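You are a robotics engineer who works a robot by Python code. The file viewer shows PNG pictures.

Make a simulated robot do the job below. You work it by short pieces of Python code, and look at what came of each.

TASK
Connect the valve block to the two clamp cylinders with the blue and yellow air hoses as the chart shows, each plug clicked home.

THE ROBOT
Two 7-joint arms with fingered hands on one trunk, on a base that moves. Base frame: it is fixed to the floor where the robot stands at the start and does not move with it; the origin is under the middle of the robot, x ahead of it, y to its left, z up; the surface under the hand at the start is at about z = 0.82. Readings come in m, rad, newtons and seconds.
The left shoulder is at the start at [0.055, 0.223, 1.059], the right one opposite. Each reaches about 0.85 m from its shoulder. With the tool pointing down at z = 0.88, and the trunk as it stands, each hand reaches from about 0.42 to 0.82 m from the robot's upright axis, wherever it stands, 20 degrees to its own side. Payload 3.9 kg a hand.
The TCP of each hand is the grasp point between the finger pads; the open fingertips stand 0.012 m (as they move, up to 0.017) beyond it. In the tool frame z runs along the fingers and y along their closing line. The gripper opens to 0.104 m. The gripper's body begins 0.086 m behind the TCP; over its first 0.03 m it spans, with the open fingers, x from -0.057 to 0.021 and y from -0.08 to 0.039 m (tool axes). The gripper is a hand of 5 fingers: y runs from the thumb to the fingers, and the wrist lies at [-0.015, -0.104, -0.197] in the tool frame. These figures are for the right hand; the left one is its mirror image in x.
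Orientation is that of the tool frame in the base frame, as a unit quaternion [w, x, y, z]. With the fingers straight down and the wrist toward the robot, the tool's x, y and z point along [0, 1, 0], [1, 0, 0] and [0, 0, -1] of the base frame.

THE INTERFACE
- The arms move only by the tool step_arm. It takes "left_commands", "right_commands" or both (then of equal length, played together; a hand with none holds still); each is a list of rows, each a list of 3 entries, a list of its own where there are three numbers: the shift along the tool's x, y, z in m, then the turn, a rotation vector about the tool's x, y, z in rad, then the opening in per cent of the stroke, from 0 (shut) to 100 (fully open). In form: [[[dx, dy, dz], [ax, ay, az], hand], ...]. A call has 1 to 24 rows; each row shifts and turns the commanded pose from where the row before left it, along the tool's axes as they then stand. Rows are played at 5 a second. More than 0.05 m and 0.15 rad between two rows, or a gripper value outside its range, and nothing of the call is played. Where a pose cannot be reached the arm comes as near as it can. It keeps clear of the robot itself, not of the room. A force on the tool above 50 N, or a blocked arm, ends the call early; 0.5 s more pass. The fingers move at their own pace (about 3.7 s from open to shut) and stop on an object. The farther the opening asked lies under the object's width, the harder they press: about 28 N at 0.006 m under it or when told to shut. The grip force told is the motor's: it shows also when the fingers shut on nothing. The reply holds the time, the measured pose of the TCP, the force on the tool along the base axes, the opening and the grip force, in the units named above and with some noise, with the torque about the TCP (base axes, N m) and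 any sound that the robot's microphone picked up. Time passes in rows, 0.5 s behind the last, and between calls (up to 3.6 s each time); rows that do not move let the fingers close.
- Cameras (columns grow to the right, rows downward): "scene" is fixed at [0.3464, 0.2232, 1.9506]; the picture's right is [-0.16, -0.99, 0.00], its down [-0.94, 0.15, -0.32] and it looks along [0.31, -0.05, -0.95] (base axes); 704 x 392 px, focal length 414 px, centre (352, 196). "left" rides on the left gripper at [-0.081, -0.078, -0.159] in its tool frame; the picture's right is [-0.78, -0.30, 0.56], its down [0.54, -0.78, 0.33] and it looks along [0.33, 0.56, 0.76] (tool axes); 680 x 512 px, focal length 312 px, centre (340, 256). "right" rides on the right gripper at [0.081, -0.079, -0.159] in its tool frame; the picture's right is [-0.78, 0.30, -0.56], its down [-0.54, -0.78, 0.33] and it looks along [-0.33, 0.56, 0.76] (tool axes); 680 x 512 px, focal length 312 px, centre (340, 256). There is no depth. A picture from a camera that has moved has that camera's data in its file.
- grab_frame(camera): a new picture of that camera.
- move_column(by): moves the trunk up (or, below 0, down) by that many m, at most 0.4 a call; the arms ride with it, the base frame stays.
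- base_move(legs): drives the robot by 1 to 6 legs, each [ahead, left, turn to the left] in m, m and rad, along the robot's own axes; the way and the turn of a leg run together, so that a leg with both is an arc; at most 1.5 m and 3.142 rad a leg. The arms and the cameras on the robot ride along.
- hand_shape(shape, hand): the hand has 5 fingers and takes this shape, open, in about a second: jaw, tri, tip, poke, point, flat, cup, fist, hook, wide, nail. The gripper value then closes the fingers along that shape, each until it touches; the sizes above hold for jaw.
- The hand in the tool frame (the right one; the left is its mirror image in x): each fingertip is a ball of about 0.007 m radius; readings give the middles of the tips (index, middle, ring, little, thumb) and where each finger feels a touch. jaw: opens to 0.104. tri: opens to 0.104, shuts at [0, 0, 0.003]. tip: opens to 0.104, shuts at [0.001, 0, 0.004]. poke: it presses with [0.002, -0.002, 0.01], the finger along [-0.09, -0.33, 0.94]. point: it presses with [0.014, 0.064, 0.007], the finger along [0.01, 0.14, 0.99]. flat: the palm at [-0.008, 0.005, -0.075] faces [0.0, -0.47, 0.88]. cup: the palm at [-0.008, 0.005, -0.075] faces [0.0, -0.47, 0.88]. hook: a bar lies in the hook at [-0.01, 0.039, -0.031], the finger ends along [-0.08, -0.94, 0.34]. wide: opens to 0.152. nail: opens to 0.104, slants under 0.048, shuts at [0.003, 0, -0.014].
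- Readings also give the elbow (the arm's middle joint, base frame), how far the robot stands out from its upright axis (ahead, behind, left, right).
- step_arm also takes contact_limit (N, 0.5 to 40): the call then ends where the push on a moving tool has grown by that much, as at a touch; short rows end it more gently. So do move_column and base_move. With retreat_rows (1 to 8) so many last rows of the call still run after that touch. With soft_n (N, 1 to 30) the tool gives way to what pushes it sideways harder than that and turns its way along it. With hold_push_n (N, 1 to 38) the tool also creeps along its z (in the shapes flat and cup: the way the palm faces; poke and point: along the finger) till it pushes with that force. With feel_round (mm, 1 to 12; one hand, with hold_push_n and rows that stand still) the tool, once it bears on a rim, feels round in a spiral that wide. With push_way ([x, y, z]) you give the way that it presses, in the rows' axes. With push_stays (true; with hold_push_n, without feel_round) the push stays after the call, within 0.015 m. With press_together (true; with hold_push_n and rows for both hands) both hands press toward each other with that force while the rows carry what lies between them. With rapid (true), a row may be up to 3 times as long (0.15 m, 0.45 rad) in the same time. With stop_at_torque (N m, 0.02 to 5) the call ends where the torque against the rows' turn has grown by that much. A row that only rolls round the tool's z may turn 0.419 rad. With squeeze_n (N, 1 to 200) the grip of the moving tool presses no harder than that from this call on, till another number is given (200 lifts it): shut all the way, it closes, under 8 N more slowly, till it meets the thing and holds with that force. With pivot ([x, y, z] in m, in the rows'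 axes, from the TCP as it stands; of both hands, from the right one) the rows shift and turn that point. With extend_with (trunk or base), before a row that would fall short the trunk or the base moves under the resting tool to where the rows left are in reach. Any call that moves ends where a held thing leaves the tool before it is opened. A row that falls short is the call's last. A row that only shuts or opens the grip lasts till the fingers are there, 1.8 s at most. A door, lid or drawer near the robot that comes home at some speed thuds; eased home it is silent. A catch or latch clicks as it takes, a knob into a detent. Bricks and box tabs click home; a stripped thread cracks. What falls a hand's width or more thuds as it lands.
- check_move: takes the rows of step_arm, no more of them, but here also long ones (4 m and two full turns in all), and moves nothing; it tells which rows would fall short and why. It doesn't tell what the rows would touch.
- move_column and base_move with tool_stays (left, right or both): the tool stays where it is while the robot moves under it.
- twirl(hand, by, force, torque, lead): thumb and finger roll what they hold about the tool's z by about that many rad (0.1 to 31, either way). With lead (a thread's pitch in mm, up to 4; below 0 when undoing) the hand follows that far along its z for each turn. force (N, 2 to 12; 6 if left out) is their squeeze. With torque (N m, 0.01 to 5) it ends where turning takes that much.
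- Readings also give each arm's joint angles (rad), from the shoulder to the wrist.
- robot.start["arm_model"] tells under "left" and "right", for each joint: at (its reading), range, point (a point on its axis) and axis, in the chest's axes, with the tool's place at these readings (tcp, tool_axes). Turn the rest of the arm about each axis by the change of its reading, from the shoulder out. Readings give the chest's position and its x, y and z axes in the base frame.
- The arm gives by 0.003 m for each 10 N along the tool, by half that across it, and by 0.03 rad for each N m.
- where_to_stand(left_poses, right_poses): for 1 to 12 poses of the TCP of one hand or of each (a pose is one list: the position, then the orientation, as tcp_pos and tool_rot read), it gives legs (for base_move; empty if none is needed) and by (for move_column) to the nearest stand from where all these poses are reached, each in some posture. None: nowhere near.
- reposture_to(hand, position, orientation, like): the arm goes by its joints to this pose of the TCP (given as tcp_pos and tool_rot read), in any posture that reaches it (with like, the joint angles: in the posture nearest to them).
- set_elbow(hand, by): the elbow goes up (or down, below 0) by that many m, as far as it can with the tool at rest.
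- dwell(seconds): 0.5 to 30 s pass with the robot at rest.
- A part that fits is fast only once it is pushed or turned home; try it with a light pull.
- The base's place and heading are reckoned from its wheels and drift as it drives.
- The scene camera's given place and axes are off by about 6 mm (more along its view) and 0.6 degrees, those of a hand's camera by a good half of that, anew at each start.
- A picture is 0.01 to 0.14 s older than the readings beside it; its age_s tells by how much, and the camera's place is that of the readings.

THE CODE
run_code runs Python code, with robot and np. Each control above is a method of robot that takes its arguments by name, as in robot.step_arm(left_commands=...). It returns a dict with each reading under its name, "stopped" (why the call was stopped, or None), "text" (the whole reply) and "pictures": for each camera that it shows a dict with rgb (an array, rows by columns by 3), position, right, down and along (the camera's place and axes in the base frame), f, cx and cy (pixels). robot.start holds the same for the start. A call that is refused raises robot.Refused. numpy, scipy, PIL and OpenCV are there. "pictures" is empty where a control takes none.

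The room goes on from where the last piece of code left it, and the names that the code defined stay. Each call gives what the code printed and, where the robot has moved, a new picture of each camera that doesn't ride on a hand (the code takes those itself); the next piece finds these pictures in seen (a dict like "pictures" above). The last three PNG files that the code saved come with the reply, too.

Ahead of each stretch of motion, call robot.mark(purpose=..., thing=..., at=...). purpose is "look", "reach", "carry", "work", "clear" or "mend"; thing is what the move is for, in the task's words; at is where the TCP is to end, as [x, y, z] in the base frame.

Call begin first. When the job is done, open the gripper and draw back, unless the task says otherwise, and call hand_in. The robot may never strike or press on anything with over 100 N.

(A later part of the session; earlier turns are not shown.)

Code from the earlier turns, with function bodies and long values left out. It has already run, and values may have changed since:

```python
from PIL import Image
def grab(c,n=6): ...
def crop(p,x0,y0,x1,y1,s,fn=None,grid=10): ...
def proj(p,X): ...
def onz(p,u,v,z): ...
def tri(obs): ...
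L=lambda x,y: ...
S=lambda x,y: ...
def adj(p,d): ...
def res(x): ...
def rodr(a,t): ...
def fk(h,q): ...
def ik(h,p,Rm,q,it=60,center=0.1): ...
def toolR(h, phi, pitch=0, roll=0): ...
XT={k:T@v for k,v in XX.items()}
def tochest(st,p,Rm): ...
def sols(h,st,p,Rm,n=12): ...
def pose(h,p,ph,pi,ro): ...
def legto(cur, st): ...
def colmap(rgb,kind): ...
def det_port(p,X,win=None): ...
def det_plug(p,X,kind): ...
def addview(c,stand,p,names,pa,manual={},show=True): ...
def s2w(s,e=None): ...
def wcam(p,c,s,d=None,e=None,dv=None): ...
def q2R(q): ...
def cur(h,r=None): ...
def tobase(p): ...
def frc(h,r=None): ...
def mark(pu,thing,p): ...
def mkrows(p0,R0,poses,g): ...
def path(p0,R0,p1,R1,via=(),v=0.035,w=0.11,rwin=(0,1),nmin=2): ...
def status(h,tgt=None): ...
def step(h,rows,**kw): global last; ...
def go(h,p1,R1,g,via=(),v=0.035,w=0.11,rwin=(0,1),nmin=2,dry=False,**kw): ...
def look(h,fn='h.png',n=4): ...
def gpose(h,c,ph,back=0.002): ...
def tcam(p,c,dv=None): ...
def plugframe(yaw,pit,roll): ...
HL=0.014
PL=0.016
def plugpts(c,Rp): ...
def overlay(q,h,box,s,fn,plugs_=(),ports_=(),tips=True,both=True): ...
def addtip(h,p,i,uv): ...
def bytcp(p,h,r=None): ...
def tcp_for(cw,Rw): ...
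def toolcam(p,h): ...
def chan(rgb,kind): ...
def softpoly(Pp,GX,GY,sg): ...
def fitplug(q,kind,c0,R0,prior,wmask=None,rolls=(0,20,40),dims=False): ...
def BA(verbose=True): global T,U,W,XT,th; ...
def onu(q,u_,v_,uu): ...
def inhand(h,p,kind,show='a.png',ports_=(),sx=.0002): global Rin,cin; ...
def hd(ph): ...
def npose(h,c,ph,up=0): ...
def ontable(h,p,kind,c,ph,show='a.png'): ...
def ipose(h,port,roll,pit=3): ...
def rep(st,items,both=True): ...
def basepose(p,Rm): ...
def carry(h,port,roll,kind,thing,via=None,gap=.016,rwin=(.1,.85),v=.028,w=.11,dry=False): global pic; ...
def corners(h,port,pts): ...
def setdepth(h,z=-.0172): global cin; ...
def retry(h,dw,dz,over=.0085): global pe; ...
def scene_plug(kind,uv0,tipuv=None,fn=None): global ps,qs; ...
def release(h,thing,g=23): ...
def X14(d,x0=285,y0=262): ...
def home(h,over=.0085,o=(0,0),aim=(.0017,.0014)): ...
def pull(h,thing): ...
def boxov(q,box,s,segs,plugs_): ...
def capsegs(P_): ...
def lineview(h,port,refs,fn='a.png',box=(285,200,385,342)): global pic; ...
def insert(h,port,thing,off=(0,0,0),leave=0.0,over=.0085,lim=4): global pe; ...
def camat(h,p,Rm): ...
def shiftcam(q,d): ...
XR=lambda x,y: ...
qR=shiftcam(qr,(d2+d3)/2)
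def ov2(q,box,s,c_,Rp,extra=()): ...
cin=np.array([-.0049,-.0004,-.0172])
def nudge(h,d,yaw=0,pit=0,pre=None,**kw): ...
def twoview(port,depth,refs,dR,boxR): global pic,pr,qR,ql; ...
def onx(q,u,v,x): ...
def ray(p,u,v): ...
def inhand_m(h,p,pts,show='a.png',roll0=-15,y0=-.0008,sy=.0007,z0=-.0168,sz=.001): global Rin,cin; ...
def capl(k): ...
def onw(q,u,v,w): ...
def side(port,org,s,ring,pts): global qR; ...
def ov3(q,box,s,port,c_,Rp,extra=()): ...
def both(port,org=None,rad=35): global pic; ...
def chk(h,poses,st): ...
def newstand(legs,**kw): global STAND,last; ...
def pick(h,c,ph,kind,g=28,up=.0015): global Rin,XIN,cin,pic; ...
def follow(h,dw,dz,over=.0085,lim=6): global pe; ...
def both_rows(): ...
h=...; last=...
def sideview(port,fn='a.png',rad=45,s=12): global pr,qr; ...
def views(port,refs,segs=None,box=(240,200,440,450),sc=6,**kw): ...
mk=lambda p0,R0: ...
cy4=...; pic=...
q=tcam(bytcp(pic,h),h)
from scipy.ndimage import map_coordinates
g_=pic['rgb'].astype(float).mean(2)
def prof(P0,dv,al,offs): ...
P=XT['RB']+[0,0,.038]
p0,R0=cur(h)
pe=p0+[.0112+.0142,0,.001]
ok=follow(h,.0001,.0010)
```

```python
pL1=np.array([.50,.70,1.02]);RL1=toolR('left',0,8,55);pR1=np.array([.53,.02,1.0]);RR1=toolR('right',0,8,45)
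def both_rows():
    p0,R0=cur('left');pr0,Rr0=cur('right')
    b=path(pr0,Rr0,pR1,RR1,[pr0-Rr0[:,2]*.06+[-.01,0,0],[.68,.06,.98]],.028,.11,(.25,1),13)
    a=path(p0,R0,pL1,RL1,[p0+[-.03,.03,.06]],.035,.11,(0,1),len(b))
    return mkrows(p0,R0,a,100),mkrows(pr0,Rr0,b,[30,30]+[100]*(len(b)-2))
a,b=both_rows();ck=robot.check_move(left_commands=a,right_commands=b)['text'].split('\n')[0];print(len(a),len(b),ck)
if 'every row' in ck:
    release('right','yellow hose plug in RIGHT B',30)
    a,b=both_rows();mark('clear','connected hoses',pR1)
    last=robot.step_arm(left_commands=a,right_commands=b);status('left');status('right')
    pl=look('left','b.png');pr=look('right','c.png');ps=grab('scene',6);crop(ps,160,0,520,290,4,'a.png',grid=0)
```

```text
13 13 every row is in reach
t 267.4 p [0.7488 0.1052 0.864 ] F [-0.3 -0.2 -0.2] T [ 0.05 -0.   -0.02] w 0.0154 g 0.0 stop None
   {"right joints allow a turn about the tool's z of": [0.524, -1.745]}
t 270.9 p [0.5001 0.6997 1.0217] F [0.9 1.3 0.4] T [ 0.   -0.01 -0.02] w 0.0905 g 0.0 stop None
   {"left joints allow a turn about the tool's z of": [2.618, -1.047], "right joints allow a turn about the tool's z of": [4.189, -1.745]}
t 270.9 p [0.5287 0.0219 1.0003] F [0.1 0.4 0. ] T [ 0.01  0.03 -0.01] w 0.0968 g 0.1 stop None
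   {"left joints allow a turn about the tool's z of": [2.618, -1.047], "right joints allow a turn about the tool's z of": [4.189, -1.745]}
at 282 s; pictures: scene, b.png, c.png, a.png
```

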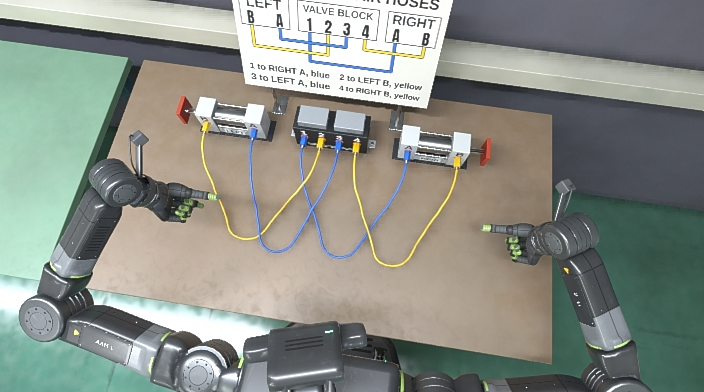

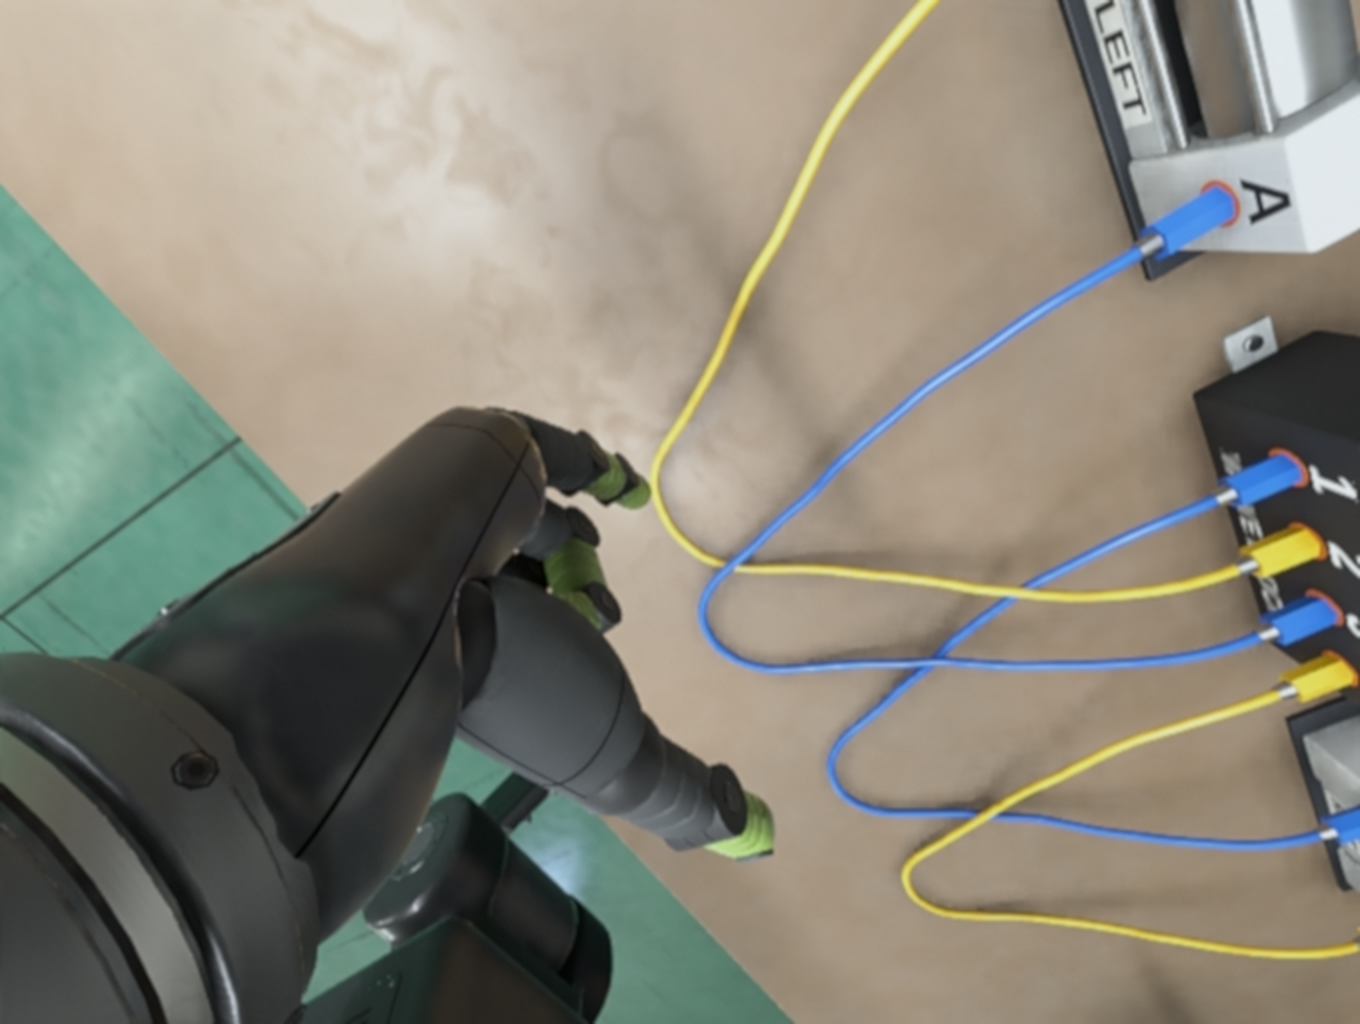

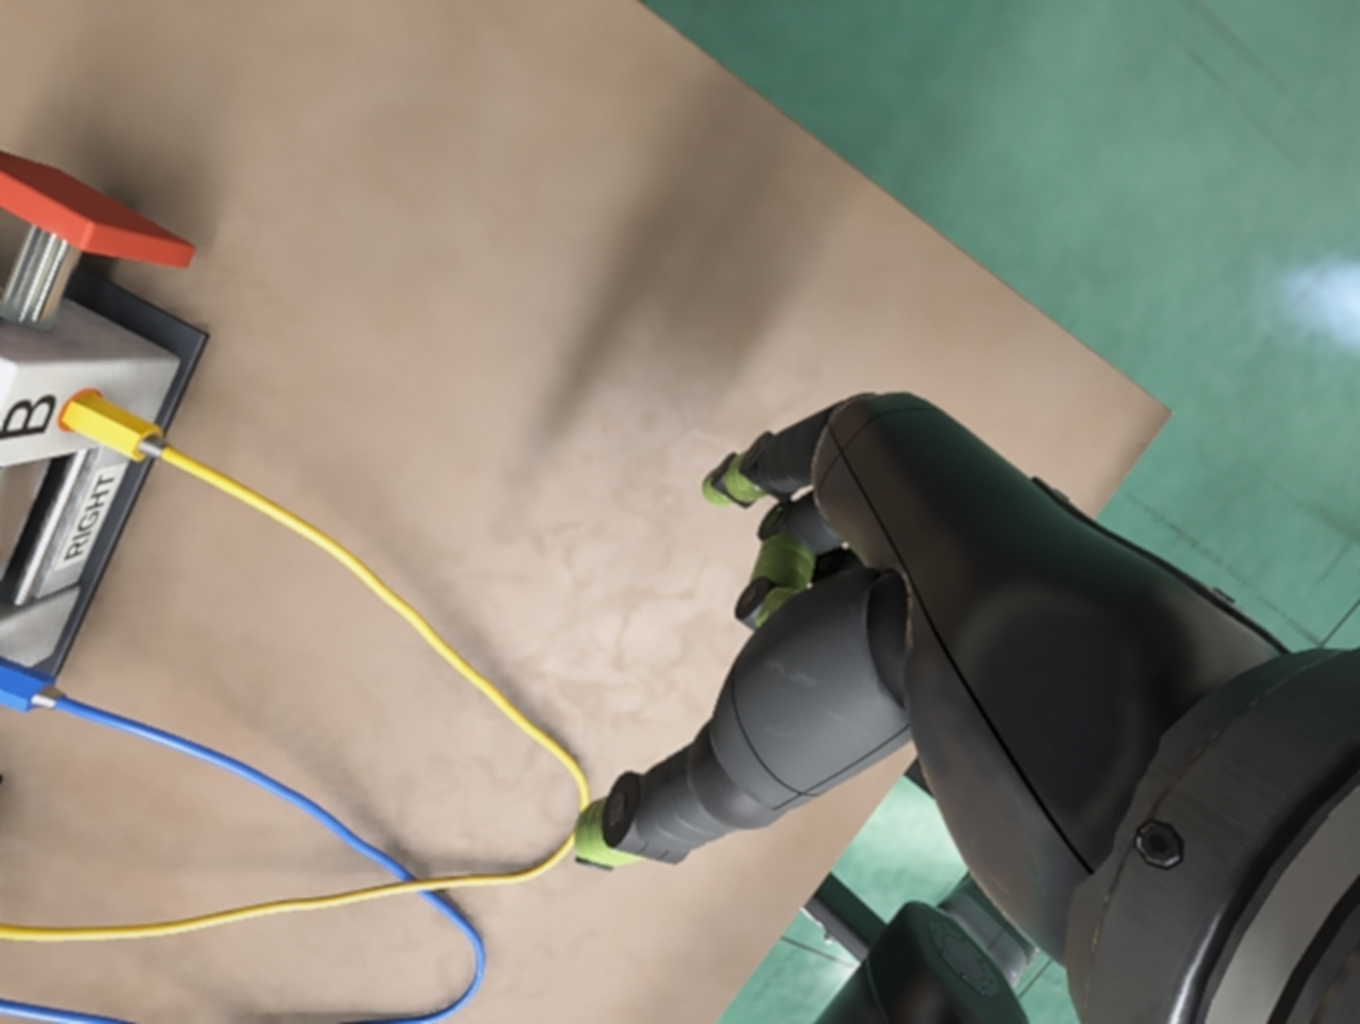

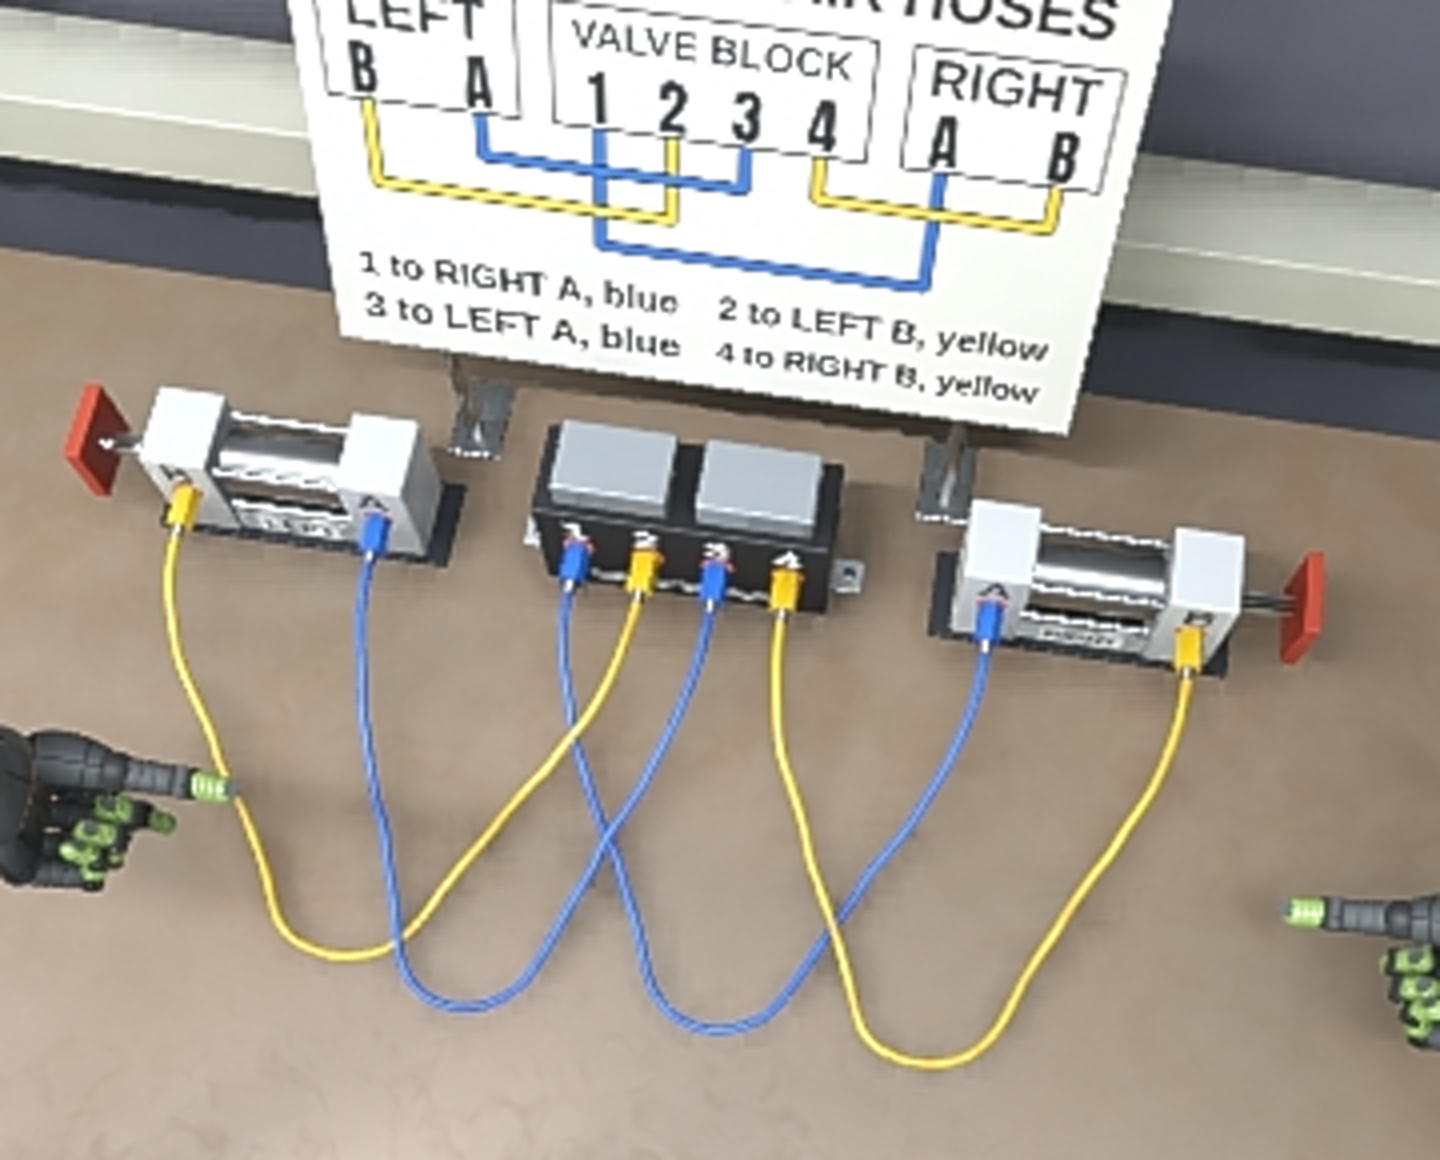

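Request:
hand_in()

```text
Handed in.
```

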